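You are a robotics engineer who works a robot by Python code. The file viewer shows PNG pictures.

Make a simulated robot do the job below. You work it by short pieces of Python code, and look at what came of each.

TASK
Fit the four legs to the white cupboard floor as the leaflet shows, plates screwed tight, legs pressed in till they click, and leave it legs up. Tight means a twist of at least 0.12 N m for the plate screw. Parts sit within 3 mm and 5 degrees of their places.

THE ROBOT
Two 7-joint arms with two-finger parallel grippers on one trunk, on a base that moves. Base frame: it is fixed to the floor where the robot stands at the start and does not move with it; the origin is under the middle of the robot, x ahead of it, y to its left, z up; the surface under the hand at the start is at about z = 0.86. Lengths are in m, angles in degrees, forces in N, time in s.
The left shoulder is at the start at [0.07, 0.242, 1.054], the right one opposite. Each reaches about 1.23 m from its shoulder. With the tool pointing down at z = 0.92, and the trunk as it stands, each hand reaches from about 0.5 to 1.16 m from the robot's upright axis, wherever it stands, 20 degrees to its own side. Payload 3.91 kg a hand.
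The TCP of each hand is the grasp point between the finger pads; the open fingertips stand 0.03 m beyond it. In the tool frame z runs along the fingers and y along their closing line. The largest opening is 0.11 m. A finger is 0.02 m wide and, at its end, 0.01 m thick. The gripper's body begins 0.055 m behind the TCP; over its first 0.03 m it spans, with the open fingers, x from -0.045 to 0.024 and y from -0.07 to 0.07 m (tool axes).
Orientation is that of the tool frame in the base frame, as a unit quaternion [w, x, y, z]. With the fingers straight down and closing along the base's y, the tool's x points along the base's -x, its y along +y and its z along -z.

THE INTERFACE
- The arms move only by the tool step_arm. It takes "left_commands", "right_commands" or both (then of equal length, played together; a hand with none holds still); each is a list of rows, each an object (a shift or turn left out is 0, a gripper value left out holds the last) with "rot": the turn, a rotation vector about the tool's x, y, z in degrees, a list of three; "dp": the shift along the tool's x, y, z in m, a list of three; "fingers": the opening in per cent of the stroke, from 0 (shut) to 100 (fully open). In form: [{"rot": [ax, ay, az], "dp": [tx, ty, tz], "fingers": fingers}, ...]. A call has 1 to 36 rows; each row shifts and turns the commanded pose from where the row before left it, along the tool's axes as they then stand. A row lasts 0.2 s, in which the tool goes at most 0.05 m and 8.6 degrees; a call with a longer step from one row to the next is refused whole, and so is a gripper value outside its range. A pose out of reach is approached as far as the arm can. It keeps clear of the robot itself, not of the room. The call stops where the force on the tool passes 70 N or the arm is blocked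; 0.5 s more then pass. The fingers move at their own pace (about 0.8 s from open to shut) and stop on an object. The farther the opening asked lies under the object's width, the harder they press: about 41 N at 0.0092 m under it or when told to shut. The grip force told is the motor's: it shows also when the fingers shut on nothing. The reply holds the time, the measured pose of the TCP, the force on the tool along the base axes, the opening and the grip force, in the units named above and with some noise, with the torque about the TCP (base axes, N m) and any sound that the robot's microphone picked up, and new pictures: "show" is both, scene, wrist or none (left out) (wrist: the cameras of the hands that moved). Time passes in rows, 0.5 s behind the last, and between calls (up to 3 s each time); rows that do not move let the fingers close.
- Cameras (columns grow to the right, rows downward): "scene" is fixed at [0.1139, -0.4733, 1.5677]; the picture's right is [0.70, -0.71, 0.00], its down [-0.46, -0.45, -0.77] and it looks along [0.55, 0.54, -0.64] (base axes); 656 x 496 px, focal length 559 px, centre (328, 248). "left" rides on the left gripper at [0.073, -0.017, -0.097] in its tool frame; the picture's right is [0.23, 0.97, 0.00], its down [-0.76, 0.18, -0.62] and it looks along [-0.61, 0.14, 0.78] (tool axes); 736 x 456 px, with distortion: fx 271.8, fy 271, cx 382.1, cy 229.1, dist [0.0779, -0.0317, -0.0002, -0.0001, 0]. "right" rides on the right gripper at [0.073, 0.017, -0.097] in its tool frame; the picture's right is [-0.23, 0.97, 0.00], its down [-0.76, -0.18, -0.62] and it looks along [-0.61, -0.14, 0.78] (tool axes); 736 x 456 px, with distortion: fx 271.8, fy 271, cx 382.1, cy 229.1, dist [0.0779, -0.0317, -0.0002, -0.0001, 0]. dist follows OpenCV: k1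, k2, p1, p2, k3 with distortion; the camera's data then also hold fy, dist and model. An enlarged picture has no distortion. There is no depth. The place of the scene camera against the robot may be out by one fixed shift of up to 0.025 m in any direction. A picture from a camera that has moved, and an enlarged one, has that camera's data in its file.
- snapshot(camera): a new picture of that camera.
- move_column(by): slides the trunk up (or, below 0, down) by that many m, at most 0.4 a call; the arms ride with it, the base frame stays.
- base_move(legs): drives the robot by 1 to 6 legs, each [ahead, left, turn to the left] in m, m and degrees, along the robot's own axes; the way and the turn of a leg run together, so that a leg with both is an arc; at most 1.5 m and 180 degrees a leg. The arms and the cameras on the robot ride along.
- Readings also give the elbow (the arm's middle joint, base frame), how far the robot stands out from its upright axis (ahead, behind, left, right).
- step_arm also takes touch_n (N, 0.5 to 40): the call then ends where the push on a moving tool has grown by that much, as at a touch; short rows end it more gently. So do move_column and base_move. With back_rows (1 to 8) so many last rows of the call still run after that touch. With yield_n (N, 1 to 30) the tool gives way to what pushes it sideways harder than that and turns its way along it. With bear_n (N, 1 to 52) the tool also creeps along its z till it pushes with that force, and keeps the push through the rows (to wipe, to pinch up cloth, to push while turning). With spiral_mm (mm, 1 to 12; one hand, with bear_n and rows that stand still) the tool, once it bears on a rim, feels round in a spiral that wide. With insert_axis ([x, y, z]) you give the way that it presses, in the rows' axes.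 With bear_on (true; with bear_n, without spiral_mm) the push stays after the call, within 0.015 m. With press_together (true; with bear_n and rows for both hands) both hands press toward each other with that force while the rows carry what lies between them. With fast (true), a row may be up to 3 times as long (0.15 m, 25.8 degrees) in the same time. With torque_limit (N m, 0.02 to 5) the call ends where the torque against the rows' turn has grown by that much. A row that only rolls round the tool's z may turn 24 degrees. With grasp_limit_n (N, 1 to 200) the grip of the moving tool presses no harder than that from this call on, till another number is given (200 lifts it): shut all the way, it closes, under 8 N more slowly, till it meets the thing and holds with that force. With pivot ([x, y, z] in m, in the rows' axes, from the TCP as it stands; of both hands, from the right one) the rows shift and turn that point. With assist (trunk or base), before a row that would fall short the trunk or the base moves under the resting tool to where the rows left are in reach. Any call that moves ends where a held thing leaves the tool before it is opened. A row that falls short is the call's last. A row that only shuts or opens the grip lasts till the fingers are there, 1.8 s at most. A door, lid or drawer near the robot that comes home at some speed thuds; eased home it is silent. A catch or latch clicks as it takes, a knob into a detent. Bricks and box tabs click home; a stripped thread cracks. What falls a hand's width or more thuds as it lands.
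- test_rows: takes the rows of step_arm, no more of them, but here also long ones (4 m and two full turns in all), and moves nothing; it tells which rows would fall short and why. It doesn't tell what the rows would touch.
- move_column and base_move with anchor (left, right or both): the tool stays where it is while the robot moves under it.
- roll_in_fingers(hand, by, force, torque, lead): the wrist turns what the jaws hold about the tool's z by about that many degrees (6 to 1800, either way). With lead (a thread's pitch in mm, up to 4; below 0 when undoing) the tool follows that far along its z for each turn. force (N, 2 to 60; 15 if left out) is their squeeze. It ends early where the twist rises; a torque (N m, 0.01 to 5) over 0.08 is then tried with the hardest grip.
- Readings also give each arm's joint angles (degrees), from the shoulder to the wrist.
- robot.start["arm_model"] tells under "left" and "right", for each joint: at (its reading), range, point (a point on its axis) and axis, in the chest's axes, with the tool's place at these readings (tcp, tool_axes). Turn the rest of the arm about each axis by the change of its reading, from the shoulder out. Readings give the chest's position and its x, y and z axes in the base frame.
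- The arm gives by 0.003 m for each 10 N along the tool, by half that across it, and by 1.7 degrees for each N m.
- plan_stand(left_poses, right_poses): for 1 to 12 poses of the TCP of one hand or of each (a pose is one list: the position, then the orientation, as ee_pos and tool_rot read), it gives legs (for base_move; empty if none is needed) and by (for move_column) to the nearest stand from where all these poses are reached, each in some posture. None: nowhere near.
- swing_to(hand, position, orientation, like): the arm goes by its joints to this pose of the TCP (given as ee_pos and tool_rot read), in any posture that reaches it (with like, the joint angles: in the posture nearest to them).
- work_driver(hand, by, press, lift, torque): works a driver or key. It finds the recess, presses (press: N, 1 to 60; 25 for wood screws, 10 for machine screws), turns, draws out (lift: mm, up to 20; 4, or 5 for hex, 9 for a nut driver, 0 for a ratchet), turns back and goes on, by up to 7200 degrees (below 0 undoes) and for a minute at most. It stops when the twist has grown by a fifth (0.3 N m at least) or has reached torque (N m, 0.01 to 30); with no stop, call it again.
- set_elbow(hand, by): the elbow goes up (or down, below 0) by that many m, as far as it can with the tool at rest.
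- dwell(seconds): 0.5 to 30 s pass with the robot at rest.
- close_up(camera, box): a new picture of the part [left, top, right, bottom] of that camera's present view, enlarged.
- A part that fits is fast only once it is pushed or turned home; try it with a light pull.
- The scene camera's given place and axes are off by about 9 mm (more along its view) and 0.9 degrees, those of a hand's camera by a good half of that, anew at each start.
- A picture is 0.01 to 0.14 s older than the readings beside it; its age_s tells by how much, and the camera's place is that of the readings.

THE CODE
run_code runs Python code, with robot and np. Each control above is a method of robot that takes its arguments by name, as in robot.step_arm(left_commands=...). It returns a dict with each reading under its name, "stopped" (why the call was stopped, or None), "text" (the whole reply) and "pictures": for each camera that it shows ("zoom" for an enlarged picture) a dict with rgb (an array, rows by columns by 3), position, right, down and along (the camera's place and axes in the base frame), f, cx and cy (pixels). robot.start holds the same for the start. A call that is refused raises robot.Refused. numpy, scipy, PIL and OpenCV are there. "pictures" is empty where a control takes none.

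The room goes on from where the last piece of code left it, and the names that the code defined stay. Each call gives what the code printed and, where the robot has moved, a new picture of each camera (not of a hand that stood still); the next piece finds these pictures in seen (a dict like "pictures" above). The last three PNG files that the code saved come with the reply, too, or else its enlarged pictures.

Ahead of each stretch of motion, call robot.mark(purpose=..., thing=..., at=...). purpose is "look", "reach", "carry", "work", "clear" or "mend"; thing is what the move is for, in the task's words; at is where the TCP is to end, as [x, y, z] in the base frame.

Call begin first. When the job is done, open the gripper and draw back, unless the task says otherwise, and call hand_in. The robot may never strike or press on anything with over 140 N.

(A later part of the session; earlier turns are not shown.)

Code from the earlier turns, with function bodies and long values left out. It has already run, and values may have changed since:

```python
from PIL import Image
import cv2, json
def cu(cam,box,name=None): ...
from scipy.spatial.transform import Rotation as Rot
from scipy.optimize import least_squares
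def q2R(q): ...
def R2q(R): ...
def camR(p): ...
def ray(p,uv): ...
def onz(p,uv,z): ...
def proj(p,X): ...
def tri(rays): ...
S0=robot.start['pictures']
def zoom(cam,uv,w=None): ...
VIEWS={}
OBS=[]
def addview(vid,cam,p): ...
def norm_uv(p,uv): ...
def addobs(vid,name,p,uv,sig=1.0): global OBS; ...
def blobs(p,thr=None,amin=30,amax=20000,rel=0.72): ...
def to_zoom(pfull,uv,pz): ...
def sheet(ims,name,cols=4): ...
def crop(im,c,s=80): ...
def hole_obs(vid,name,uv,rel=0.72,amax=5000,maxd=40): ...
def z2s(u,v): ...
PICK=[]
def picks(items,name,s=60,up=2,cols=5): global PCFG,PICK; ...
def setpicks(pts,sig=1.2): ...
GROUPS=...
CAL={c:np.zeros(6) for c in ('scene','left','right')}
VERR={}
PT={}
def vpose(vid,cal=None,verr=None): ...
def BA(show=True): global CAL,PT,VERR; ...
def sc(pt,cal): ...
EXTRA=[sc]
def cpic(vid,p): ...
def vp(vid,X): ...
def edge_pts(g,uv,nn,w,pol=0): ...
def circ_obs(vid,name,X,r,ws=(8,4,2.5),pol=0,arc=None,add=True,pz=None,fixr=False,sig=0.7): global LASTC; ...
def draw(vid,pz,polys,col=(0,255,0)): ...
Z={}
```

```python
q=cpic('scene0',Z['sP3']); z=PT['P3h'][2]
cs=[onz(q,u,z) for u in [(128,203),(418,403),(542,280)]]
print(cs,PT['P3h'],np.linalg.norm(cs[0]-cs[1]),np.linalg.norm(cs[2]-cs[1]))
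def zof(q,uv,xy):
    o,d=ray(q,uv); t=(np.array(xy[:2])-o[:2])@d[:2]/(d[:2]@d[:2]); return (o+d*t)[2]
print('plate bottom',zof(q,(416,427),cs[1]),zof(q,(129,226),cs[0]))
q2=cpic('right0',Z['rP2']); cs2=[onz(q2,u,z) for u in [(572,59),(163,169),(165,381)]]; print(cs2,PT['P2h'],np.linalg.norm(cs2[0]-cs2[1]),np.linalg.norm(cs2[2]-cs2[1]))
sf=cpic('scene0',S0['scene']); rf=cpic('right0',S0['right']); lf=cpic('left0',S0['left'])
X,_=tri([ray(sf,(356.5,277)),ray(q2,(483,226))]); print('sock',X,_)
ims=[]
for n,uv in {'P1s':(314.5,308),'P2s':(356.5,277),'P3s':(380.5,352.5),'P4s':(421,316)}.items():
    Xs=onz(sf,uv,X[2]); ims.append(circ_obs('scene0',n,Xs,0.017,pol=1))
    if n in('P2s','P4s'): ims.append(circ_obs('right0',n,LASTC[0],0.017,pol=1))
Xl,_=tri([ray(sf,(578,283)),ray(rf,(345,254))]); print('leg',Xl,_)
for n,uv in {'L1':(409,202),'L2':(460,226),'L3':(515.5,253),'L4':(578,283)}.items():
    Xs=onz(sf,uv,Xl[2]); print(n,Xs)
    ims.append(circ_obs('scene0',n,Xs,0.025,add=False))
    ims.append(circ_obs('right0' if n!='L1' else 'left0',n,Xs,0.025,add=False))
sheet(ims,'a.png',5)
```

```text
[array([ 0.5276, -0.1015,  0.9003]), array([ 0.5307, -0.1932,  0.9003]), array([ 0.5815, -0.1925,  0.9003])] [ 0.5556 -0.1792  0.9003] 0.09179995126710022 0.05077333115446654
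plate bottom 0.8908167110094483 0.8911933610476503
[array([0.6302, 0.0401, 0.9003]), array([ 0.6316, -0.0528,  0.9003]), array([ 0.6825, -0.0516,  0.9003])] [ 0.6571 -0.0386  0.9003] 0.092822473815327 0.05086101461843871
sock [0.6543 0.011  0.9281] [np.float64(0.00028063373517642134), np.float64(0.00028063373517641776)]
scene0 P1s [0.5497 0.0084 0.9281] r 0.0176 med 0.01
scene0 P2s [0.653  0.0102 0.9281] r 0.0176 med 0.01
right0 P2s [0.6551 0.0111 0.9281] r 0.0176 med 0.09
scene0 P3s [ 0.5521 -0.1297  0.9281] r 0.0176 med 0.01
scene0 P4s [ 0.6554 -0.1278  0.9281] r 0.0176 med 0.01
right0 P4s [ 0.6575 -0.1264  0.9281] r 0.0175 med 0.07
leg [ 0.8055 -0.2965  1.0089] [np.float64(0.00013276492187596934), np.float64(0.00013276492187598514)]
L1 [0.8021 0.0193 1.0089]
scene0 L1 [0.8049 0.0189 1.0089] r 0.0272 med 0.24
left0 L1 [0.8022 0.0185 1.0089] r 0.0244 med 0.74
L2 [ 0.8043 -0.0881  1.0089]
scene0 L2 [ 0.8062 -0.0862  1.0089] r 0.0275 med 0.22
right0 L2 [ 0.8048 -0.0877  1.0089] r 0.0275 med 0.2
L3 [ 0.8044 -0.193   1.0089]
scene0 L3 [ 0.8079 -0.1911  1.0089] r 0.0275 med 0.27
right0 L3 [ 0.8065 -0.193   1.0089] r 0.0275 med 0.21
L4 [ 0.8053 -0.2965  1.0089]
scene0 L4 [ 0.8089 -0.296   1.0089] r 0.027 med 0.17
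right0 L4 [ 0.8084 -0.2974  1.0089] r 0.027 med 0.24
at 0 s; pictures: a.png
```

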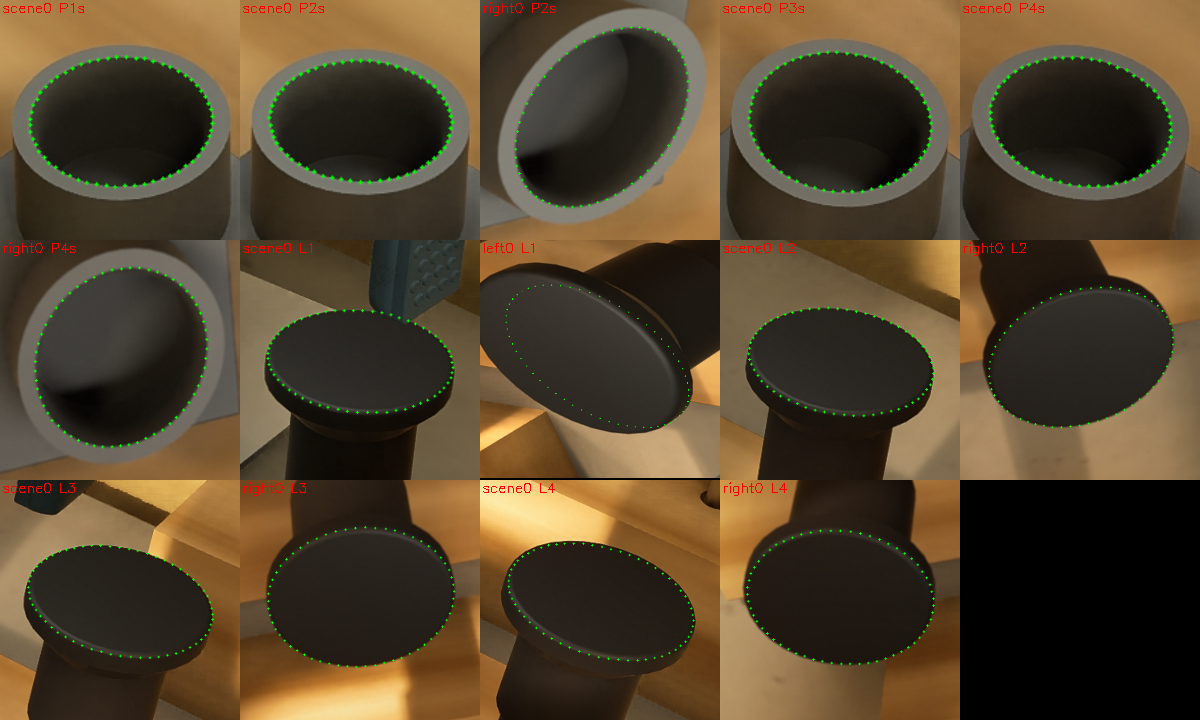

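```python
EXTRA=[]; GROUPS['ps']=['P1s','P2s','P3s','P4s']
BA(['A0','P1h','P1s','P2h','P2s','P3h','P3s','P4h','P4s'])
from scipy.interpolate import interp1d
R0=np.diag([-1.,1,-1])
def Ryaw(psi): return Rot.from_euler('z',psi,degrees=True).as_matrix()@R0
def yaw_of(R): return np.degrees(np.arctan2(-R[1,0],-R[0,0]))
LAST=dict(robot.start)
def pose(h,r=None):
    r=r or LAST; return np.array(r[h+'_ee_pos'],float),q2R(r[h+'_tool_rot'])
def rows_from(P0,Ra,poses,fing=None):
    rows=[];P=np.array(P0);R=Ra
    for i,(p,Rn) in enumerate(poses):
        row={'dp':[float(x) for x in R.T@(p-P)],'rot':[float(x) for x in Rot.from_matrix(R.T@Rn).as_rotvec(degrees=True)]}
        if fing is not None and fing[i] is not None: row['fingers']=float(fing[i])
        rows.append(row);P=np.array(p);R=Rn
    return rows
def tst(h,wps,psi0=None):
    P,R=pose(h); ps=[]; a=np.r_[P,yaw_of(R) if psi0 is None else psi0]
    for w in wps:
        w=np.array(w,float); n=int(np.ceil(max(abs(w[3]-a[3])/90,1)))
        for k in range(1,n+1): m=a+(w-a)*k/n; ps.append((m[:3],Ryaw(m[3])))
        a=w
    r=robot.test_rows(**{h+'_commands':rows_from(P,R,ps)}); print(h,len(ps),r['text']); return r
r=tst('right',[(0.555,-0.14,0.925,-90),(0.555,-0.14,1.0,-90),(0.49,0.2,1.0,90),(0.49,0.2,0.92,90)]); print(r.keys())
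tst('right',[(0.555,-0.14,0.925,90),(0.555,-0.14,1.0,90),(0.49,0.2,1.0,-90),(0.49,0.2,0.92,-90)])
tst('right',[(0.655,-0.14,0.925,-90),(0.655,-0.14,1.0,-90),(0.69,0.2,1.0,90),(0.69,0.2,0.92,90)])
tst('right',[(0.555,-0.0,0.925,-90),(0.555,-0.0,1.0,-90),(0.5,0.47,1.0,-90),(0.5,0.47,0.92,-90),(0.7,0.47,0.92,-90)])
tst('left',[(0.555,-0.0,0.925,-90),(0.555,-0.0,1.0,-90),(0.5,0.47,1.0,-90),(0.5,0.47,0.92,-90),(0.7,0.47,0.92,-90)])
for psi in (0,-90,90):
    tst('right',[(0.975,-0.195,1.1,psi),(0.975,-0.195,1.22,psi),(0.56,-0.31,1.15,psi),(0.49,0.235,1.15,psi),(0.5,0.43,1.15,psi),(0.695,0.425,1.15,psi)])
```

```text
cost 5.4 rms 0.17 []
scene [-15.3257  -6.2293   0.6306] [ 1.1167 -0.1259  0.262 ]
left [ 0.4276 -0.2698 -0.9363] [0.1441 0.2857 0.0824]
right [-0.608   0.5365  1.5687] [-0.1956 -0.2667 -0.0973]
A0 [0.4912 0.1836 0.8925] [2.6 2.9 4.2]
P1h [ 0.5533 -0.0402  0.9042] [2.5 2.4 4.2]
P1s [0.5524 0.0109 0.9281] [2.4 2.4 4. ]
P2h [ 0.6562 -0.0383  0.9042] [2.7 2.4 4.2]
P2s [0.6553 0.0127 0.9281] [2.7 2.4 4. ]
P3h [ 0.5557 -0.1776  0.9042] [2.6 2.9 4.2]
P3s [ 0.5548 -0.1266  0.9281] [2.5 2.6 4. ]
P4h [ 0.6586 -0.1757  0.9043] [2.8 2.9 4.2]
P4s [ 0.6578 -0.1248  0.9281] [2.7 2.7 4. ]
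right 5 every row is in reach
dict_keys(['stopped', 'text', 'every row is in reach', 'pictures'])
right 6 right hand would fall short: row 2, 3, 4 (row 2: joint 6, 7 at its end (1 is at the shoulder); short by 0.048 m and 15.0 degrees; another posture of the arm reaches the last pose; with assist the robot looks for a place from which the rows are in reach)
right 5 right hand would fall short: row 4, 5 (row 4: the arm would meet the other arm; short by 0.04 m and 20.0 degrees; the last pose is in reach with the trunk moved by 0.05 m; with assist the robot looks for a place from which the rows are in reach)
right 5 right hand would fall short: row 3 (row 3: the arm would meet the other arm; short by 0.02 m and 0.0 degrees; the last pose is in reach with the trunk moved by 0.05 m; with assist the robot looks for a place from which the rows are in reach)
left 5 every row is in reach
right 6 right hand would fall short: row 5, 6 (row 5: the arm would meet the other arm; short by 0.022 m and 0.0 degrees; the last pose is in reach with the trunk moved by 0.25 m; with assist the robot looks for a place from which the rows are in reach)
right 6 right hand would fall short: row 5, 6 (row 5: the arm would meet the other arm; short by 0.068 m and 0.0 degrees; the last pose is in reach with the trunk moved by 0.25 m; with assist the robot looks for a place from which the rows are in reach)
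right 7 right hand would fall short: row 2, 3, 4, 5, 6, 7 (row 2: joint 6, 7 at its end (1 is at the shoulder); short by 0.178 m and 43.0 degrees; the last pose is in reach with the trunk moved by 0.25 m; with assist the robot looks for a place from which the rows are in reach)
at 0 s; pictures: scene
```

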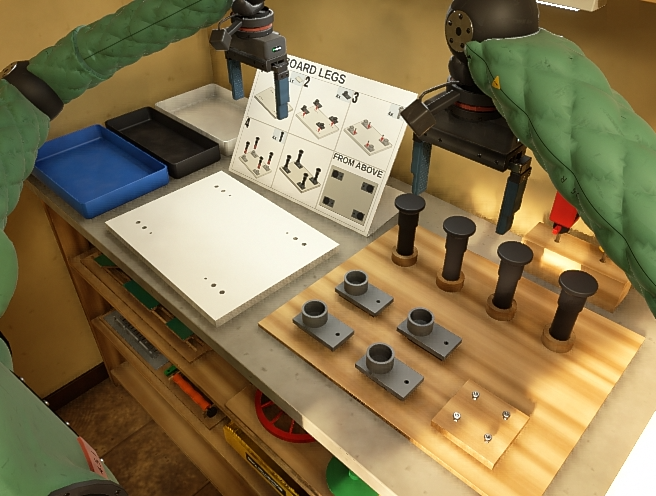

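```python
CMD={h:pose(h) for h in ('left','right')}; PSI={'left':0.,'right':0.}
def brief(r,hs=('left','right')):
    for h in hs:
        P,R=pose(h,r)
        print(h,'t',r.get('t'),'P',P,'yaw %.2f'%yaw_of(R),'tilt',np.degrees(R[:2,2]).round(2),'F',r[h+'_force'],'T',r[h+'_wrist_torque'],'w',r[h+'_width'],'g',r[h+'_grip_force'])
    known=('t:','left_','right_','trunk','robot x','stands','chest')
    ex=[l for l in r['text'].split('\n') if not l.startswith(known) or 'mean' in l]
    print('   stopped:',r['stopped'],ex)
def upd(r):
    global LAST; LAST=r; return r
def plan(h,wps,blend=0.04,v=0.045,w=8.0,acc=3,dec=3,start=None):
    P,R=start or CMD[h]
    ps=yaw_of(R); ps+=360*np.round((PSI[h]-ps)/360)
    tl=Rot.from_matrix(R@Ryaw(ps).T).as_rotvec(degrees=True)
    W=[np.r_[P,ps,tl]]+[np.r_[np.array(x,float),np.zeros(7-len(x))] for x in wps]
    pts=[W[0]]
    for i in range(1,len(W)-1):
        a,b,c=W[i-1],W[i],W[i+1]; la=np.linalg.norm((b-a)[:3])+1e-9; lc=np.linalg.norm((c-b)[:3])+1e-9
        bl=blend[i-1] if np.ndim(blend) else blend
        p0=b+(a-b)*min(bl/la,0.5 if i>1 else 0.9); p2=b+(c-b)*min(bl/lc,0.5 if i<len(W)-2 else 0.9)
        for t in np.linspace(0,1,20): pts.append((1-t)**2*p0+2*t*(1-t)*b+t*t*p2)
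    pts.append(W[-1]); pts=np.array(pts); d=np.diff(pts,axis=0)
    s=np.r_[0,np.cumsum(np.maximum(np.linalg.norm(d[:,:3],axis=1)/v,np.linalg.norm(d[:,3:],axis=1)/w)+1e-9)]
    n=1
    while True:
        k=np.arange(n); sp=np.minimum(1,np.minimum((k+1)/(acc+0.0),(n-k)/(dec+0.0)))
        if sp.sum()>=s[-1]: break
        n+=1
    Q=interp1d(s,pts,axis=0)(np.minimum(np.cumsum(sp)/sp.sum()*s[-1],s[-1]))
    return [(q[:3],Rot.from_rotvec(q[4:],degrees=True).as_matrix()@Ryaw(q[3])) for q in Q],W[-1][3]
def go(moves,test=False,quiet=False,**kw):
    # moves: {hand: dict(wps=..., fingers=..., fat=fraction, hold=rows, delay=rows, + plan args)}
    PL={}
    for h,m in moves.items():
        m=dict(m); f=m.pop('fingers',None); fat=m.pop('fat',0); hold=m.pop('hold',0); delay=m.pop('delay',0)
        ps,psi=plan(h,**m); fg=[None]*len(ps)
        if f is not None: fg[min(int(fat*len(ps)),len(ps)-1)]=f
        PL[h]=[[CMD[h]]*delay+ps+[ps[-1]]*hold,[None]*delay+fg+[None]*hold,psi]
    n=max(len(v[0]) for v in PL.values()); rows={}
    for h,v in PL.items():
        k=n-len(v[0]); v[0]=v[0]+[v[0][-1]]*k; v[1]=v[1]+[None]*k; rows[h+'_commands']=rows_from(*CMD[h],v[0],v[1])
    assert n<=36,n
    t=robot.test_rows(**rows)['text']
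    if test or 'every row' not in t:
        print(n,'rows;',t)
        if test: return
        raise RuntimeError('not in reach')
    r=upd(robot.step_arm(**rows,**kw))
    for h,v in PL.items():
        if r['stopped'] or any(k in kw for k in('bear_n','yield_n')): CMD[h]=pose(h)
        else: CMD[h]=v[0][-1]
        PSI[h]=v[2]
        if not quiet: print(n,'rows; err mm',((pose(h)[0]-v[0][-1][0])*1000).round(1),'joints',r[h+'_joint angles'])
    if not quiet: brief(r,list(moves))
    return r
def newview(vid,cam):
    p=robot.snapshot(camera=cam)['pictures'][cam]; addview(vid,cam,p); return p
TR={'left':np.array([0.073,-0.017,-0.097]),'right':np.array([0.073,0.017,-0.097])}
robot.mark(purpose='reach',thing='near left leg plate',at=[0.553,-0.002,1.0])
r=go({'left':dict(wps=[(0.553,0.02,1.06,-89),(0.553,-0.002,1.0,-89)],fingers=68,blend=0.06)})
p=newview('left1','left'); P,R=pose('left'); print(R.T@(p['position']-P),R.T@camR(p)); print(r['chest position'],r['robot x, y, heading'])
print({a:b for a,b in robot.snapshot(camera='scene')['pictures']['scene'].items() if a!='rgb'})
```

```text
14 rows; err mm [-1.1  0.2  0.7] joints [100.2, 31.8, -83.1, 124.9, 103.5, -95.3, 5.2]
left t 3.9 P [ 0.5519 -0.0018  1.0007] yaw -89.03 tilt [0.08 0.41] F [-0.2, -1.0, -0.2] T [0.03, 0.0, 0.0] w 0.0749 g 0.1
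   stopped: None ["left joints allow a turn about the tool's z of: [180.0, -170.0]"]
[ 0.0714 -0.0158 -0.095 ] [[ 0.2276 -0.7609 -0.6077]
 [ 0.9737  0.1771  0.143 ]
 [-0.0012 -0.6243  0.7811]]
[0.0103, -0.0015, 1.0533] [-0.0026, -0.0012, -0.1]
{'position': array([ 0.1139, -0.4733,  1.5677]), 'right': array([ 0.6992, -0.7149,  0.    ]), 'down': array([-0.4576, -0.4476, -0.7683]), 'along': array([ 0.5493,  0.5372, -0.6401]), 'f': 558.6, 'cx': 328.0, 'cy': 248.0, 'age_s': 0.044}
at 4 s; pictures: scene, left
```

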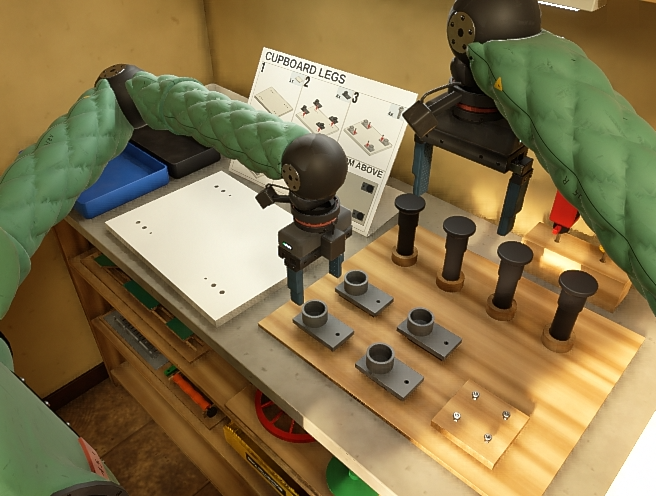

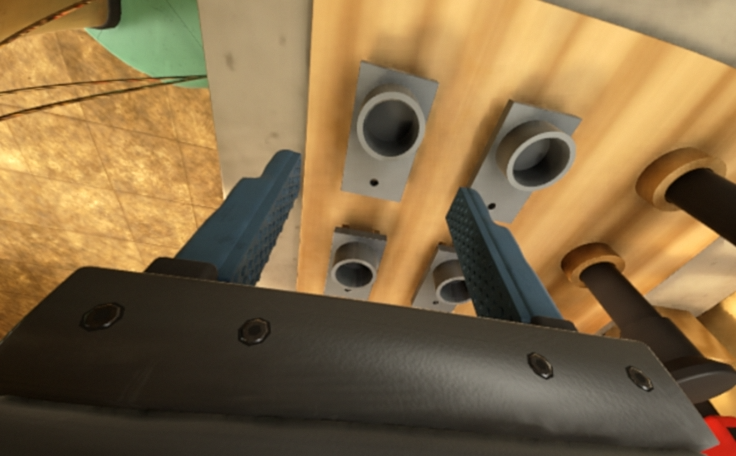

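```python
print(seen['left']['position'],p['position'],robot.snapshot(camera='left')['pictures']['left']['position'],robot.snapshot(camera='right')['pictures']['right']['position'],S0['right']['position'],LAST['right_ee_pos'])
print(LAST['text'])
ims=[]
for n in ('P1h','P2h','P3h'): ims.append(hole_obs('left1',n,vp('left1',PT[n]),rel=0.6))
for n in ('P1s','P2s','P3s'): ims.append(circ_obs('left1',n,PT[n],0.0175,pol=1,ws=(20,10,4,2.5)))
sheet(ims,'a.png',3)
Image.fromarray(zoom('left',(385,130),240)['rgb']).save('b.png')
```

```text
[0.5348 0.0686 1.0962] [0.5348 0.0686 1.0962] [0.5348 0.0686 1.0962] [ 0.5408 -0.1739  1.3066] [ 0.5391 -0.1721  1.3073] [0.6121, -0.1927, 1.2091]
t: 3.9
left_ee_pos: [0.5519, -0.0018, 1.0007]
left_tool_rot: [-0.002, 0.701, 0.713, 0.003]
left_force: [-0.2, -1.0, -0.2]
left_wrist_torque: [0.03, 0.0, 0.0]
left_width: 0.0749
left_grip_force: 0.1
left_joint angles: [100.2, 31.8, -83.1, 124.9, 103.5, -95.3, 5.2]
left_elbow: [0.5423, 0.4958, 1.1446]
right_ee_pos: [0.6121, -0.1927, 1.2091]
right_tool_rot: [0.0, 0.001, 1.0, 0.0]
right_force: [-0.4, -0.2, 0.7]
right_wrist_torque: [-0.01, -0.02, -0.04]
right_width: 0.1099
right_grip_force: 0.0
right_joint angles: [106.0, 46.4, -68.1, 112.9, -65.1, 115.2, -105.7]
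right_elbow: [0.4501, -0.6107, 1.1763]
left joints allow a turn about the tool's z of: [180.0, -170.0]
trunk travel left (down, up): [-0.499, 0.441]
robot x, y, heading: [-0.0026, -0.0012, -0.1]
stands out: [0.669, 0.27, 0.575, 0.703]
chest position: [0.0103, -0.0015, 1.0533]
chest axes: [[1.0, -0.0001, -0.0093], [0.0001, 1.0, 0.0012], [0.0093, -0.0012, 1.0]]
miss left1 P1h
miss left1 P2h
miss left1 P3h
left1 P1s [0.552  0.0109 0.9281] r 0.0174 med 0.73
left1 P2s [0.6559 0.0131 0.9281] r 0.0177 med 0.56
left1 P3s [ 0.5551 -0.1254  0.9281] r 0.0187 med 0.71
at 4 s; pictures: a.png, b.png
```

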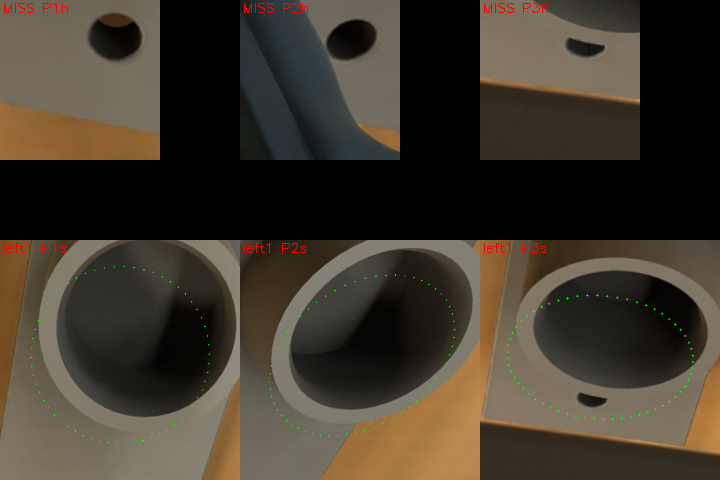

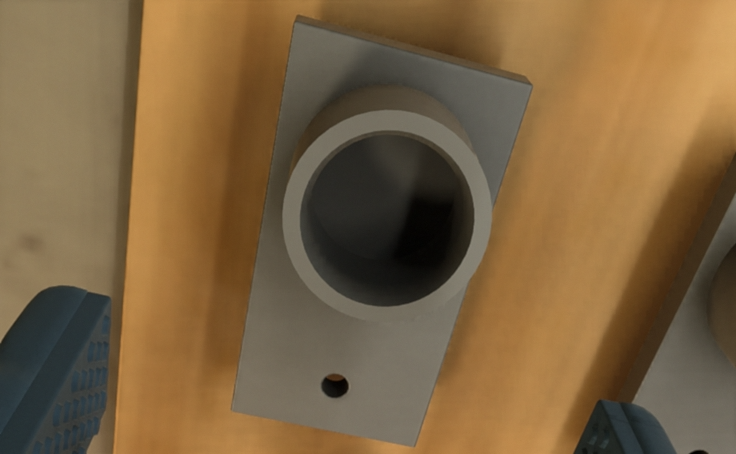

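```python
for i in range(4):
    r=upd(robot.dwell(seconds=0.5)); p=robot.snapshot(camera='left')['pictures']['left']; P,R=pose('left')
    print(r['t'],P,r['left_tool_rot'],p['position'],p['right'],p['along'],R.T@(p['position']-P),r['chest position'],r['right_ee_pos'])
print(r['text'])
```

```text
4.4 [ 0.5521 -0.0019  1.0006] [-0.002, 0.701, 0.713, 0.003] [0.535  0.0685 1.0961] [0.9697 0.2443 0.004 ] [ 0.1543 -0.5994 -0.7854] [ 0.0714 -0.0158 -0.095 ] [0.0104, -0.0015, 1.0533] [0.6122, -0.1927, 1.2092]
4.9 [ 0.552  -0.0018  1.0006] [-0.002, 0.701, 0.713, 0.003] [0.5349 0.0686 1.0962] [0.9697 0.2442 0.0041] [ 0.1543 -0.5994 -0.7854] [ 0.0714 -0.0158 -0.0951] [0.0103, -0.0015, 1.0533] [0.6121, -0.1925, 1.2095]
5.4 [ 0.552  -0.0018  1.0007] [-0.002, 0.701, 0.713, 0.003] [0.5349 0.0686 1.0962] [0.9697 0.2442 0.0041] [ 0.1543 -0.5994 -0.7854] [ 0.0714 -0.0158 -0.095 ] [0.0103, -0.0015, 1.0533] [0.6121, -0.1925, 1.2095]
5.9 [ 0.552  -0.0018  1.0007] [-0.002, 0.701, 0.713, 0.003] [0.5349 0.0686 1.0962] [0.9697 0.2442 0.0041] [ 0.1543 -0.5994 -0.7854] [ 0.0714 -0.0158 -0.095 ] [0.0103, -0.0015, 1.0533] [0.6121, -0.1925, 1.2095]
t: 5.9
left_ee_pos: [0.552, -0.0018, 1.0007]
left_tool_rot: [-0.002, 0.701, 0.713, 0.003]
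left_force: [1.0, -0.7, -0.5]
left_mean force: [-0.27, 0.11, -0.29]
left_wrist_torque: [-0.03, 0.02, -0.01]
left_width: 0.0749
left_grip_force: 0.0
left_joint angles: [100.2, 31.8, -83.1, 124.9, 103.5, -95.3, 5.2]
left_elbow: [0.5423, 0.4958, 1.1446]
right_ee_pos: [0.6121, -0.1925, 1.2095]
right_tool_rot: [0.0, 0.001, 1.0, 0.0]
right_force: [-0.1, 0.2, -0.3]
right_mean force: [-0.15, 0.19, 0.03]
right_wrist_torque: [-0.02, 0.03, -0.02]
right_width: 0.1099
right_grip_force: 0.0
right_joint angles: [106.0, 46.4, -68.1, 112.9, -65.1, 115.2, -105.7]
right_elbow: [0.4501, -0.6107, 1.1763]
trunk travel left (down, up): [-0.499, 0.441]
robot x, y, heading: [-0.0026, -0.0012, -0.1]
stands out: [0.669, 0.27, 0.575, 0.703]
chest position: [0.0103, -0.0015, 1.0533]
chest axes: [[1.0, 0.0, -0.0093], [0.0, 1.0, 0.0012], [0.0093, -0.0012, 1.0]]
at 6 s; pictures: scene
```

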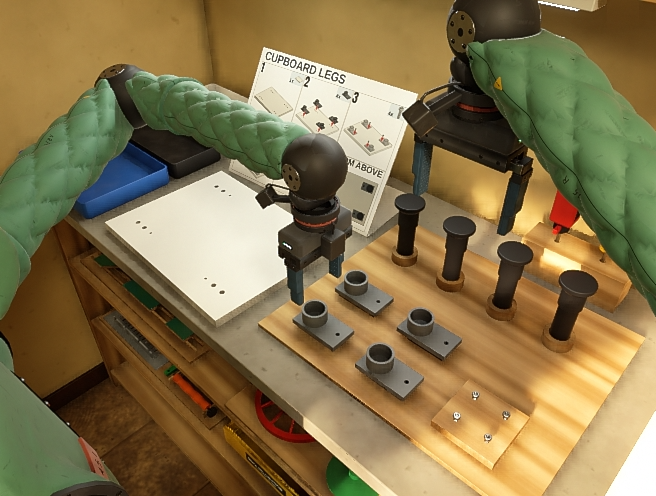

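```python
OBS=[o for o in OBS if o[0]!='left1']
def guess(vid,uv,z): return onz(cpic(vid,VIEWS[vid]['p']),uv,z)
ims=[]
for n,uv in (('P1h',(374,182.5)),('P2h',(492,206))): ims.append(circ_obs('left1',n,guess('left1',uv,PT[n][2]),0.0035,pol=1))
for n,uv in (('P1s',(390,128)),('P2s',(539,161)),('P3s',(353,275))): ims.append(circ_obs('left1',n,guess('left1',uv,PT[n][2]),0.0175,pol=1,ws=(20,10,4,2.5)))
sheet(ims,'a.png',3)
import inspect
VSIG=np.r_[[0.001]*3,[np.radians(0.15)]*3]
def BA(show=True):
    global CAL,VERR,PT
    names=sorted({o[1] for o in OBS}); vids=[v for v in VIEWS if any(o[0]==v for o in OBS) and VIEWS[v]['cam']!='scene']
    for n in names:
        if n not in PT:
            o=[o for o in OBS if o[1]==n][0]; P,R=vpose(o[0]); d=R@np.r_[o[2],1]; PT[n]=P+d*(0.9-P[2])/d[2]
    cams=['scene','left','right']
    x0=np.concatenate([CAL[c] for c in cams]+[VERR.get(v,np.zeros(6)) for v in vids]+[PT[n] for n in names])
    ni={n:i for i,n in enumerate(names)}; allv=sorted({o[0] for o in OBS}); vi={v:i for i,v in enumerate(allv)}
    oi=np.array([ni[o[1]] for o in OBS]); ov=np.array([vi[o[0]] for o in OBS]); on=np.array([o[2] for o in OBS]); os_=np.array([o[3] for o in OBS])
    def un(x):
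        cal={c:x[6*i:6*i+6] for i,c in enumerate(cams)}; k=18
        ve={v:x[k+6*i:k+6*i+6] for i,v in enumerate(vids)}; k+=6*len(vids)
        return cal,ve,x[k:].reshape(-1,3)
    def res(x):
        cal,ve,X=un(x); ps=[vpose(v,cal,ve) for v in allv]; Ps=np.array([p[0] for p in ps]); Rs=np.array([p[1] for p in ps])
        c=np.einsum('nij,ni->nj',Rs[ov],X[oi]-Ps[ov]); r=[((c[:,:2]/c[:,2:]-on)/os_[:,None]).ravel()]
        r.append(cal['scene']/np.r_[[0.013]*3,[np.radians(0.6)]*3])
        for cc in cams[1:]: r.append(cal[cc]/np.r_[[0.003]*3,[np.radians(0.35)]*3])
        for v in vids: r.append(ve[v]/VSIG)
        for g,m in GROUPS.items():
            z=np.array([X[ni[n],2] for n in m if n in ni])
            if len(z)>1: r.append((z-z.mean())/0.0002)
        r.append((X[:,2]-0.88)/0.3)
        pt={n:X[i] for n,i in ni.items()}
        for f in EXTRA: r.append(np.atleast_1d(f(pt,cal)))
        return np.concatenate(r)
    s=least_squares(res,x0,x_scale=1e-3)
    CAL,VERR,X=un(s.x); PT.update({n:X[i] for n,i in ni.items()})
    cov=np.linalg.pinv(s.jac.T@s.jac); sd=np.sqrt(np.diag(cov)); _,_,SD=un(sd)
    r=s.fun[:2*len(OBS)].reshape(-1,2)
    print('cost',round(s.cost,1),'rms',np.sqrt((r**2).mean()).round(2),[(OBS[i][0],OBS[i][1],r[i].round(1)) for i in np.where(np.abs(r).max(1)>2.5)[0]])
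    for c in cams: print(c,(CAL[c][:3]*1000).round(1),np.degrees(CAL[c][3:]).round(2))
    for v in vids[-3:]: print(v,(VERR[v][:3]*1000).round(1),np.degrees(VERR[v][3:]).round(2))
    if show:
        for n in names:
            if show is True or n in show: print(n,PT[n],(SD[ni[n]]*1000).round(1))
BA(['A0','D0','P1h','P1s','P2h','P2s','dh'])
print(np.linalg.norm(PT['A0']-PT['D0']))
Z['lf1']=zoom('left',(285,175)); Z['lf2']=zoom('left',(465,205))
Image.fromarray(Z['lf1']['rgb']).save('b.png');Image.fromarray(Z['lf2']['rgb']).save('c.png')
```

```text
left1 P1h [ 0.5562 -0.0326  0.9042] r 0.0035 med 0.2
left1 P2h [ 0.6573 -0.031   0.9042] r 0.0034 med 0.21
left1 P1s [0.5554 0.0175 0.9281] r 0.0172 med 0.19
left1 P2s [0.6562 0.0191 0.9281] r 0.0172 med 0.24
left1 P3s [ 0.5575 -0.1164  0.9281] r 0.0171 med 0.19
cost 8.9 rms 0.17 []
scene [-13.8  -4.9  -2.1] [ 1.19 -0.05  0.32]
left [0.3 2.8 1. ] [-0.07  0.22  0.13]
right [-1.2  2.5  3.6] [-0.2  -0.26  0.  ]
left0 [ 0.5 -0.4  0.6] [0.04 0.08 0.09]
right0 [-0.1  0.3  0.4] [-0.04 -0.05  0.  ]
left1 [-0.4  0.7 -0.5] [-0.06 -0.04 -0.07]
A0 [0.4946 0.185  0.8894] [1.2 1.4 3.3]
D0 [0.5036 0.4823 0.8894] [1.7 2.6 3.3]
P1h [ 0.557  -0.0402  0.9007] [1.4 1.7 3.1]
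P1s [0.5562 0.0113 0.9246] [1.3 1.5 3. ]
P2h [ 0.6607 -0.0386  0.9008] [1.8 1.8 3.1]
P2s [0.6599 0.0129 0.9247] [1.7 1.6 3. ]
dh [ 0.9772 -0.1975  0.9403] [3.9 3.1 3.1]
0.29746968133779056
at 6 s; pictures: a.png, b.png, c.png
```

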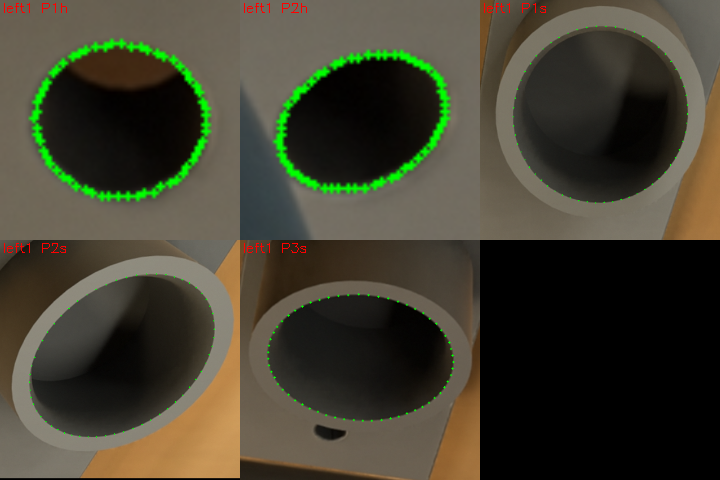

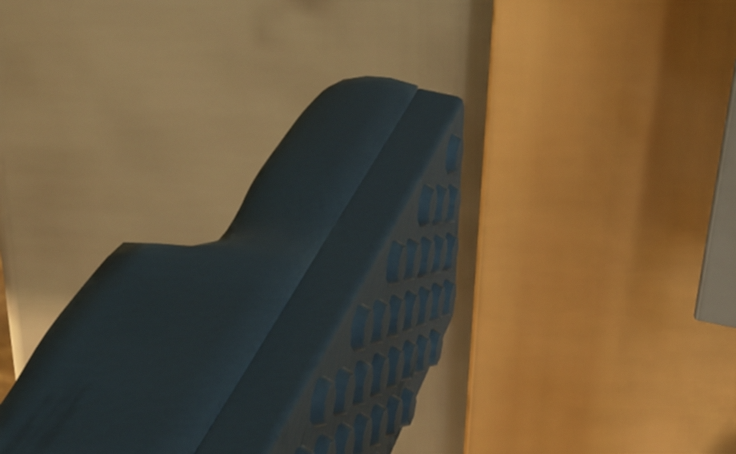

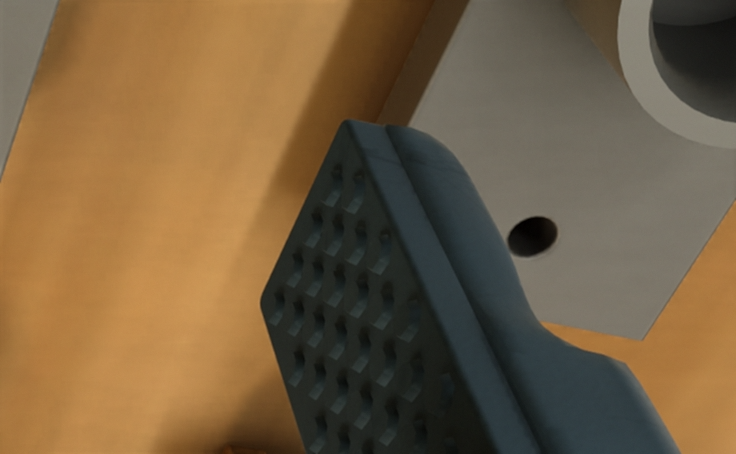

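```python
def tips(vid,h,za,ua,zb,ub,w):
    P,R=pose(h); o,a=ray(cpic(vid,za),ua); _,b=ray(cpic(vid,zb),ub)
    o=R.T@(o-P); a=R.T@a; b=R.T@b; a/=a[2]; b/=b[2]; t=w/abs(a[1]-b[1]); return o+a*t,o+b*t
print(tips('left1','left',Z['lf1'],(464,97),Z['lf2'],(345,118),0.0749))
print(tips('left1','left',Z['lf1'],(455,305),Z['lf2'],(259,303),0.0749))
# fingertips in the scene camera
Z['sf']=zoom('scene',(315,285)); P,R=pose('left')
pl=[]
for s in(-1,1):
    pl.append([P+R@np.array([x,s*y,0.03]) for x,y in((0.01,.0375),(-0.01,.0375),(-0.01,.0475),(0.01,.0475),(0.01,.0375))])
Image.fromarray(draw('scene0',Z['sf'],pl)).save('a.png')
newview('right0b','right'); VERR['right0b']=np.zeros(6)
Z['rf']=zoom('right',vp('right0b',P+R@[0,0,0.03]),200)
Image.fromarray(draw('right0b',Z['rf'],pl)).save('b.png')
```

```text
(array([ 0.0121, -0.038 ,  0.0188]), array([0.0123, 0.0369, 0.0188]))
(array([-0.0061, -0.0379,  0.0189]), array([-0.0069,  0.037 ,  0.0189]))
at 6 s; pictures: a.png, b.png
```

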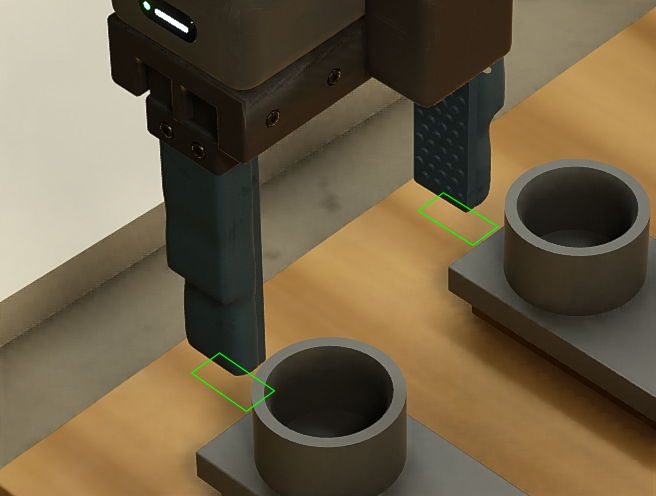

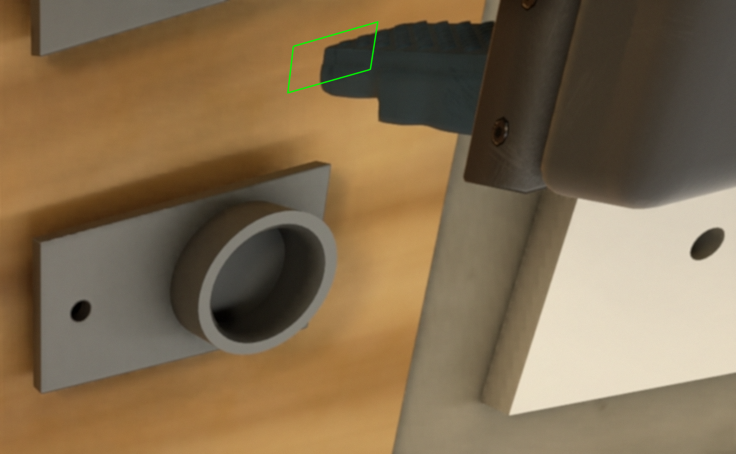

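```python
qs=cpic('scene0',Z['sf']); ql=cpic('left1',Z['lf2'])
for us,ul in (((413,181),(345,118)),((465,213),(259,303))):
    X,e=tri([ray(qs,us),ray(ql,ul)]); print(X,R.T@(X-P),e)
qs=cpic('scene0',Z['sP3']); z=PT['P3h'][2]
cs=[onz(qs,u,z) for u in [(128,203),(418,403),(542,280)]]
print('plate top',z,'bottom',zof(qs,(416,427),cs[1]),zof(qs,(129,226),cs[0]))
pz=zoom('scene',(215,321)); q=cpic('scene0',pz); print(proj(q,PT['cA'])); c=proj(q,PT['cA']); print('table',zof(q,c+np.array([7.5,42.5]),PT['cA']),PT['cA'])
```

```text
[0.5892 0.0106 0.9806] [0.0116 0.0374 0.0202] [np.float64(0.00010310227547146369), np.float64(0.00010310227547148566)]
[ 0.5895 -0.0085  0.9808] [-0.0075  0.0373  0.0199] [np.float64(0.00014266957457236047), np.float64(0.00014266957457252874)]
plate top 0.9007023244354934 bottom 0.8912752988950593 0.8916485345578178
[333.25 248.75]
table 0.8720758514110496 [0.444  0.1369 0.8894]
at 6 s; pictures: 131_zoom.png
```

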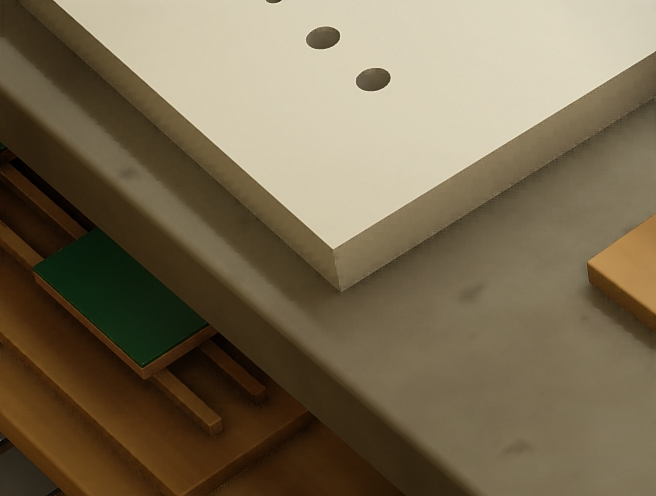

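```python
RN={}
RN['left']=Rot.from_matrix(np.array([pose('left',robot.start)[1].T@camR(S0['left']),pose('left')[1].T@VIEWS['left1']['R']])).mean().as_matrix()
RN['right']=Rot.from_matrix(np.array([pose('right',robot.start)[1].T@camR(S0['right']),pose('right')[1].T@VIEWS['right0b']['R']])).mean().as_matrix()
print(RN)
TIPZ=0.020
Pc,Rc=vpose('left1'); P,R=pose('left')
FM={'left':Rc.T@(P+R@np.array([0.0021,-0.0003,0.020])-Pc)}   # fingertips' midpoint in the camera frame
def Rct(h): return RN[h]@Rot.from_rotvec(CAL[h][3:]).as_matrix()
def vtool(vid):
    h=VIEWS[vid]['cam']; Pc,Rc=vpose(vid); Rt=Rc@Rct(h).T
    return Pc+Rc@FM[h]-Rt@[0,0,TIPZ],Rt
def toolpic(h,p):
    q=dict(p); Rr=Rct(h); q['position']=np.array([0,0,TIPZ])-Rr@FM[h]; q['right'],q['down'],q['along']=Rr.T; return q
def newview(vid,cam):
    p=robot.snapshot(camera=cam)['pictures'][cam]; addview(vid,cam,p)
    if cam!='scene': VIEWS[vid]['cmd']=CMD[cam]; VIEWS[vid]['read']=pose(cam)
    return p
VIEWS['left1']['cmd']=CMD['left']; VIEWS['left1']['read']=pose('left')
def offs(vid):
    Pv,Rv=vtool(vid); c=VIEWS[vid]['cmd']; rd=VIEWS[vid]['read']
    print(vid,'vis',Pv,'cmd-vis',((c[0]-Pv)*1000).round(1),Rot.from_matrix(c[1]@Rv.T).as_rotvec(degrees=True).round(2),'read-vis',((rd[0]-Pv)*1000).round(1),Rot.from_matrix(rd[1]@Rv.T).as_rotvec(degrees=True).round(2))
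    return c[0]-Pv
off=offs('left1')
def ang(a,b): d=b-a; return np.degrees(np.arctan2(d[1],d[0]))
def plate_grasp(n):
    s,hh=PT[n+'s'],PT[n+'h']; u=(hh-s)*[1,1,0]; u/=np.linalg.norm(u)
    g=s+0.013*u; g[2]=hh[2]-0.0093+0.0015+TIPZ; return g,ang(s,hh)
g,a=plate_grasp('P1'); print(g,a); g=g+off
def grip(h,f,**kw):
    r=upd(robot.step_arm(**{h+'_commands':[{'fingers':f}]},**kw)); brief(r,[h]); return r
robot.mark(purpose='reach',thing='near left leg plate',at=g.tolist())
r=go({'left':dict(wps=[(g[0],g[1],g[2]+0.04,a),(*g,a)],v=0.025,blend=0.02)})
r=grip('left',0)
```

```text
{'left': array([[ 0.2282, -0.7615, -0.6066],
       [ 0.9736,  0.1773,  0.1437],
       [-0.0019, -0.6234,  0.7819]]), 'right': array([[-0.2257, -0.7632, -0.6055],
       [ 0.9742, -0.1764, -0.1409],
       [ 0.0007, -0.6217,  0.7833]])}
left1 vis [0.5517 0.0003 1.0007] cmd-vis [ 1.3 -2.3 -0.7] [-0.26 -0.01  0.03] read-vis [ 0.3 -2.1 -0. ] [ 0.14 -0.08  0.01]
[ 0.5564 -0.0017  0.9129] -89.13096820513378
6 rows; err mm [-2.3  0.2  0.1] joints [94.6, 31.9, -88.1, 126.2, 95.1, -91.5, 5.5]
left t 7.6 P [ 0.5554 -0.0039  0.9123] yaw -89.03 tilt [0.08 0.41] F [-0.6, 0.1, -0.4] T [0.01, 0.03, 0.02] w 0.0749 g 0.0
   stopped: None ["left joints allow a turn about the tool's z of: [170.0, -170.0]"]
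left t 8.6 P [ 0.5554 -0.004   0.9126] yaw -89.03 tilt [-0.17  0.48] F [-0.1, 0.0, 0.2] T [0.01, 0.03, -0.01] w 0.051 g 40.5
   stopped: None ['left_mean force: [-0.15, 0.06, -0.19]', 'right_mean force: [-0.06, -0.3, 0.12]', "left joints allow a turn about the tool's z of: [170.0, -170.0]"]
at 9 s; pictures: scene, left
```

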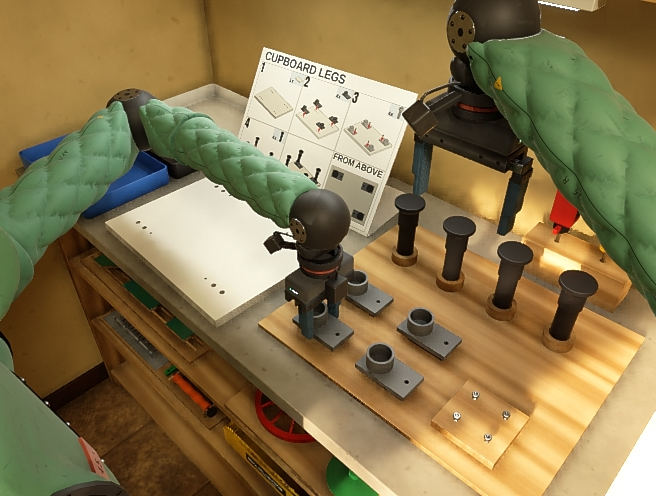

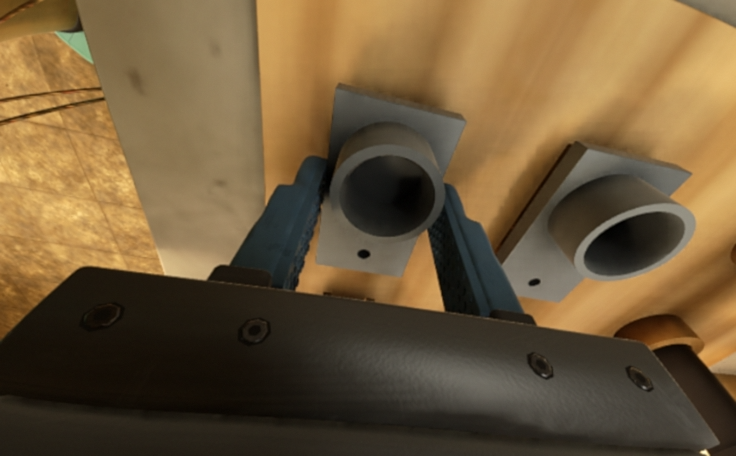

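```python
newview('left2','left'); VERR['left2']=VERR['left1'].copy()
ims=[]
for n,uv in (('P1h',(363.5,254)),('P2h',(534,282))): ims.append(circ_obs('left2',n.replace('P1','G1'),guess('left2',uv,PT[n][2]),0.0035,pol=1))
for n,uv in (('P1s',(385,196)),('P2s',(639,247))): ims.append(circ_obs('left2',n.replace('P1','G1'),guess('left2',uv,PT[n][2]),0.0175,pol=1,ws=(20,10,4,2.5)))
sheet(ims,'a.png',4)
GROUPS['ph'].append('G1h');GROUPS['ps'].append('G1s')
BA(['P1h','P1s','G1h','G1s','D0','D2']); offs('left1'); offs('left2')
Pv,Rv=vtool('left2'); INH={k:Rv.T@(PT['G1'+k]-Pv) for k in 'hs'}; print(INH)
Image.fromarray(zoom('scene',(320,325))['rgb']).save('b.png')
```

```text
left2 G1h [ 0.5564 -0.0376  0.9007] r 0.0036 med 0.22
left2 P2h [ 0.6596 -0.0353  0.9008] r 0.0035 med 0.21
left2 G1s [0.5557 0.0136 0.9246] r 0.0176 med 0.08
left2 P2s [0.6585 0.0157 0.9247] r 0.0175 med 0.02
cost 11.1 rms 0.17 []
scene [-13.4  -4.3  -3.8] [ 1.21 -0.04  0.33]
left [0.7 3.6 1.7] [-0.09  0.21  0.16]
right [-1.5  3.1  4. ] [-0.21 -0.26  0.02]
right0 [-0.2  0.3  0.4] [-0.04 -0.05  0.  ]
left1 [-0.1 -0.4 -0.7] [ 0.03 -0.02 -0.1 ]
left2 [-0.4  1.2  0.2] [-0.08 -0.03  0.04]
D0 [0.5044 0.484  0.8881] [1.6 2.2 3. ]
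D2 [0.5028 0.4324 0.8881] [1.5 2.  3. ]
G1h [ 0.5575 -0.0405  0.8994] [1.3 1.7 2.8]
G1s [0.5568 0.0112 0.9234] [1.2 1.5 2.7]
P1h [ 0.5578 -0.0403  0.8994] [1.3 1.6 2.8]
P1s [0.557  0.0114 0.9234] [1.2 1.4 2.7]
left1 vis [0.5524 0.0006 1.0001] cmd-vis [ 0.6 -2.6 -0.1] [-0.35 -0.03 -0.  ] read-vis [-0.4 -2.4  0.6] [ 0.06 -0.11 -0.03]
left2 vis [ 0.5571 -0.0013  0.9129] cmd-vis [ 0.6 -2.7 -0.7] [-0.55 -0.15  0.02] read-vis [-1.7 -2.7 -0.3] [-0.06  0.01  0.12]
{'h': array([-0.0393, -0.0002,  0.0131]), 's': array([ 0.0126, -0.0001, -0.0104])}
at 9 s; pictures: a.png, b.png
```

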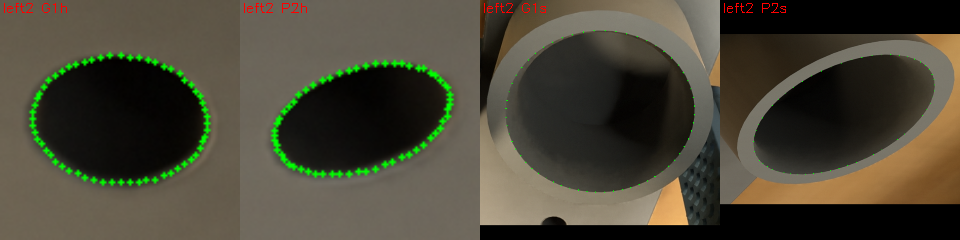

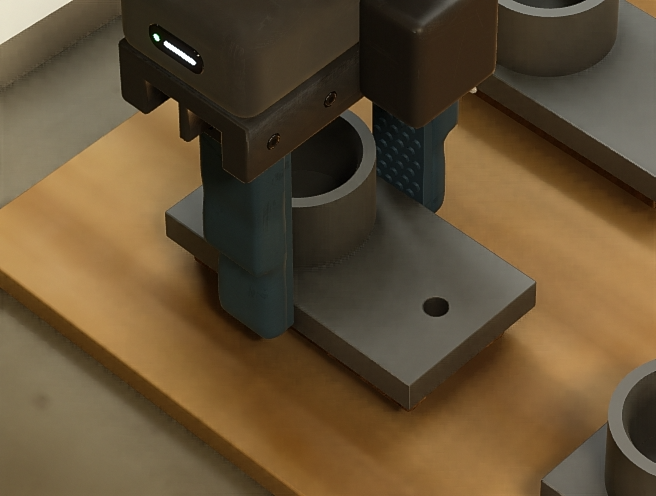

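```python
PTH=0.0094
def plate_target(c,INH):
    a=ang(PT[c+'0'],PT[c+'2']); a_board={'C':ang(PT['C0'],PT['B0']),'D':ang(PT['D0'],PT['A0']),'A':ang(PT['A0'],PT['D0']),'B':ang(PT['B0'],PT['C0'])}[c]
    d=Ryaw(0)@(INH['h']-INH['s']); psi=a_board-np.degrees(np.arctan2(d[1],d[0])); Rt=Ryaw(psi)
    t1=PT[c+'2']+[0,0,PTH]-Rt@INH['h']; t2=PT[c+'0']+[0,0,PTH+0.024]-Rt@INH['s']
    print('target',t1,t2,psi,a,a_board); return (t1+t2)/2,psi
T,psi=plate_target('D',INH); off=offs('left2'); T=T+off
robot.mark(purpose='carry',thing='leg plate to the near left corner of the cupboard floor',at=T.tolist())
c=CMD['left'][0]
r=go({'left':dict(wps=[(c[0],c[1],0.975,PSI['left']),(T[0]+0.004,T[1]-0.055,T[2]+0.05,psi)],blend=0.035,acc=4)})
newview('left3','left');VERR['left3']=np.zeros(6)
```

```text
target [0.5041 0.4716 0.9106] [0.5041 0.4714 0.9111] -91.69987182990961 -91.75036383028436 -91.74444611128705
left2 vis [ 0.5571 -0.0013  0.9129] cmd-vis [ 0.6 -2.7 -0.7] [-0.55 -0.15  0.02] read-vis [-1.7 -2.7 -0.3] [-0.06  0.01  0.12]
13 rows; err mm [-2.7  1.  -1.1] joints [94.7, 83.7, -81.0, 134.6, 99.6, -99.1, -40.0]
left t 11.7 P [0.5061 0.4148 0.959 ] yaw -91.62 tilt [0.08 0.08] F [0.1, 0.4, -0.7] T [0.02, -0.01, -0.01] w 0.051 g 40.8
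   stopped: None ["left joints allow a turn about the tool's z of: [130.0, -210.0]"]
at 12 s; pictures: scene, left
```

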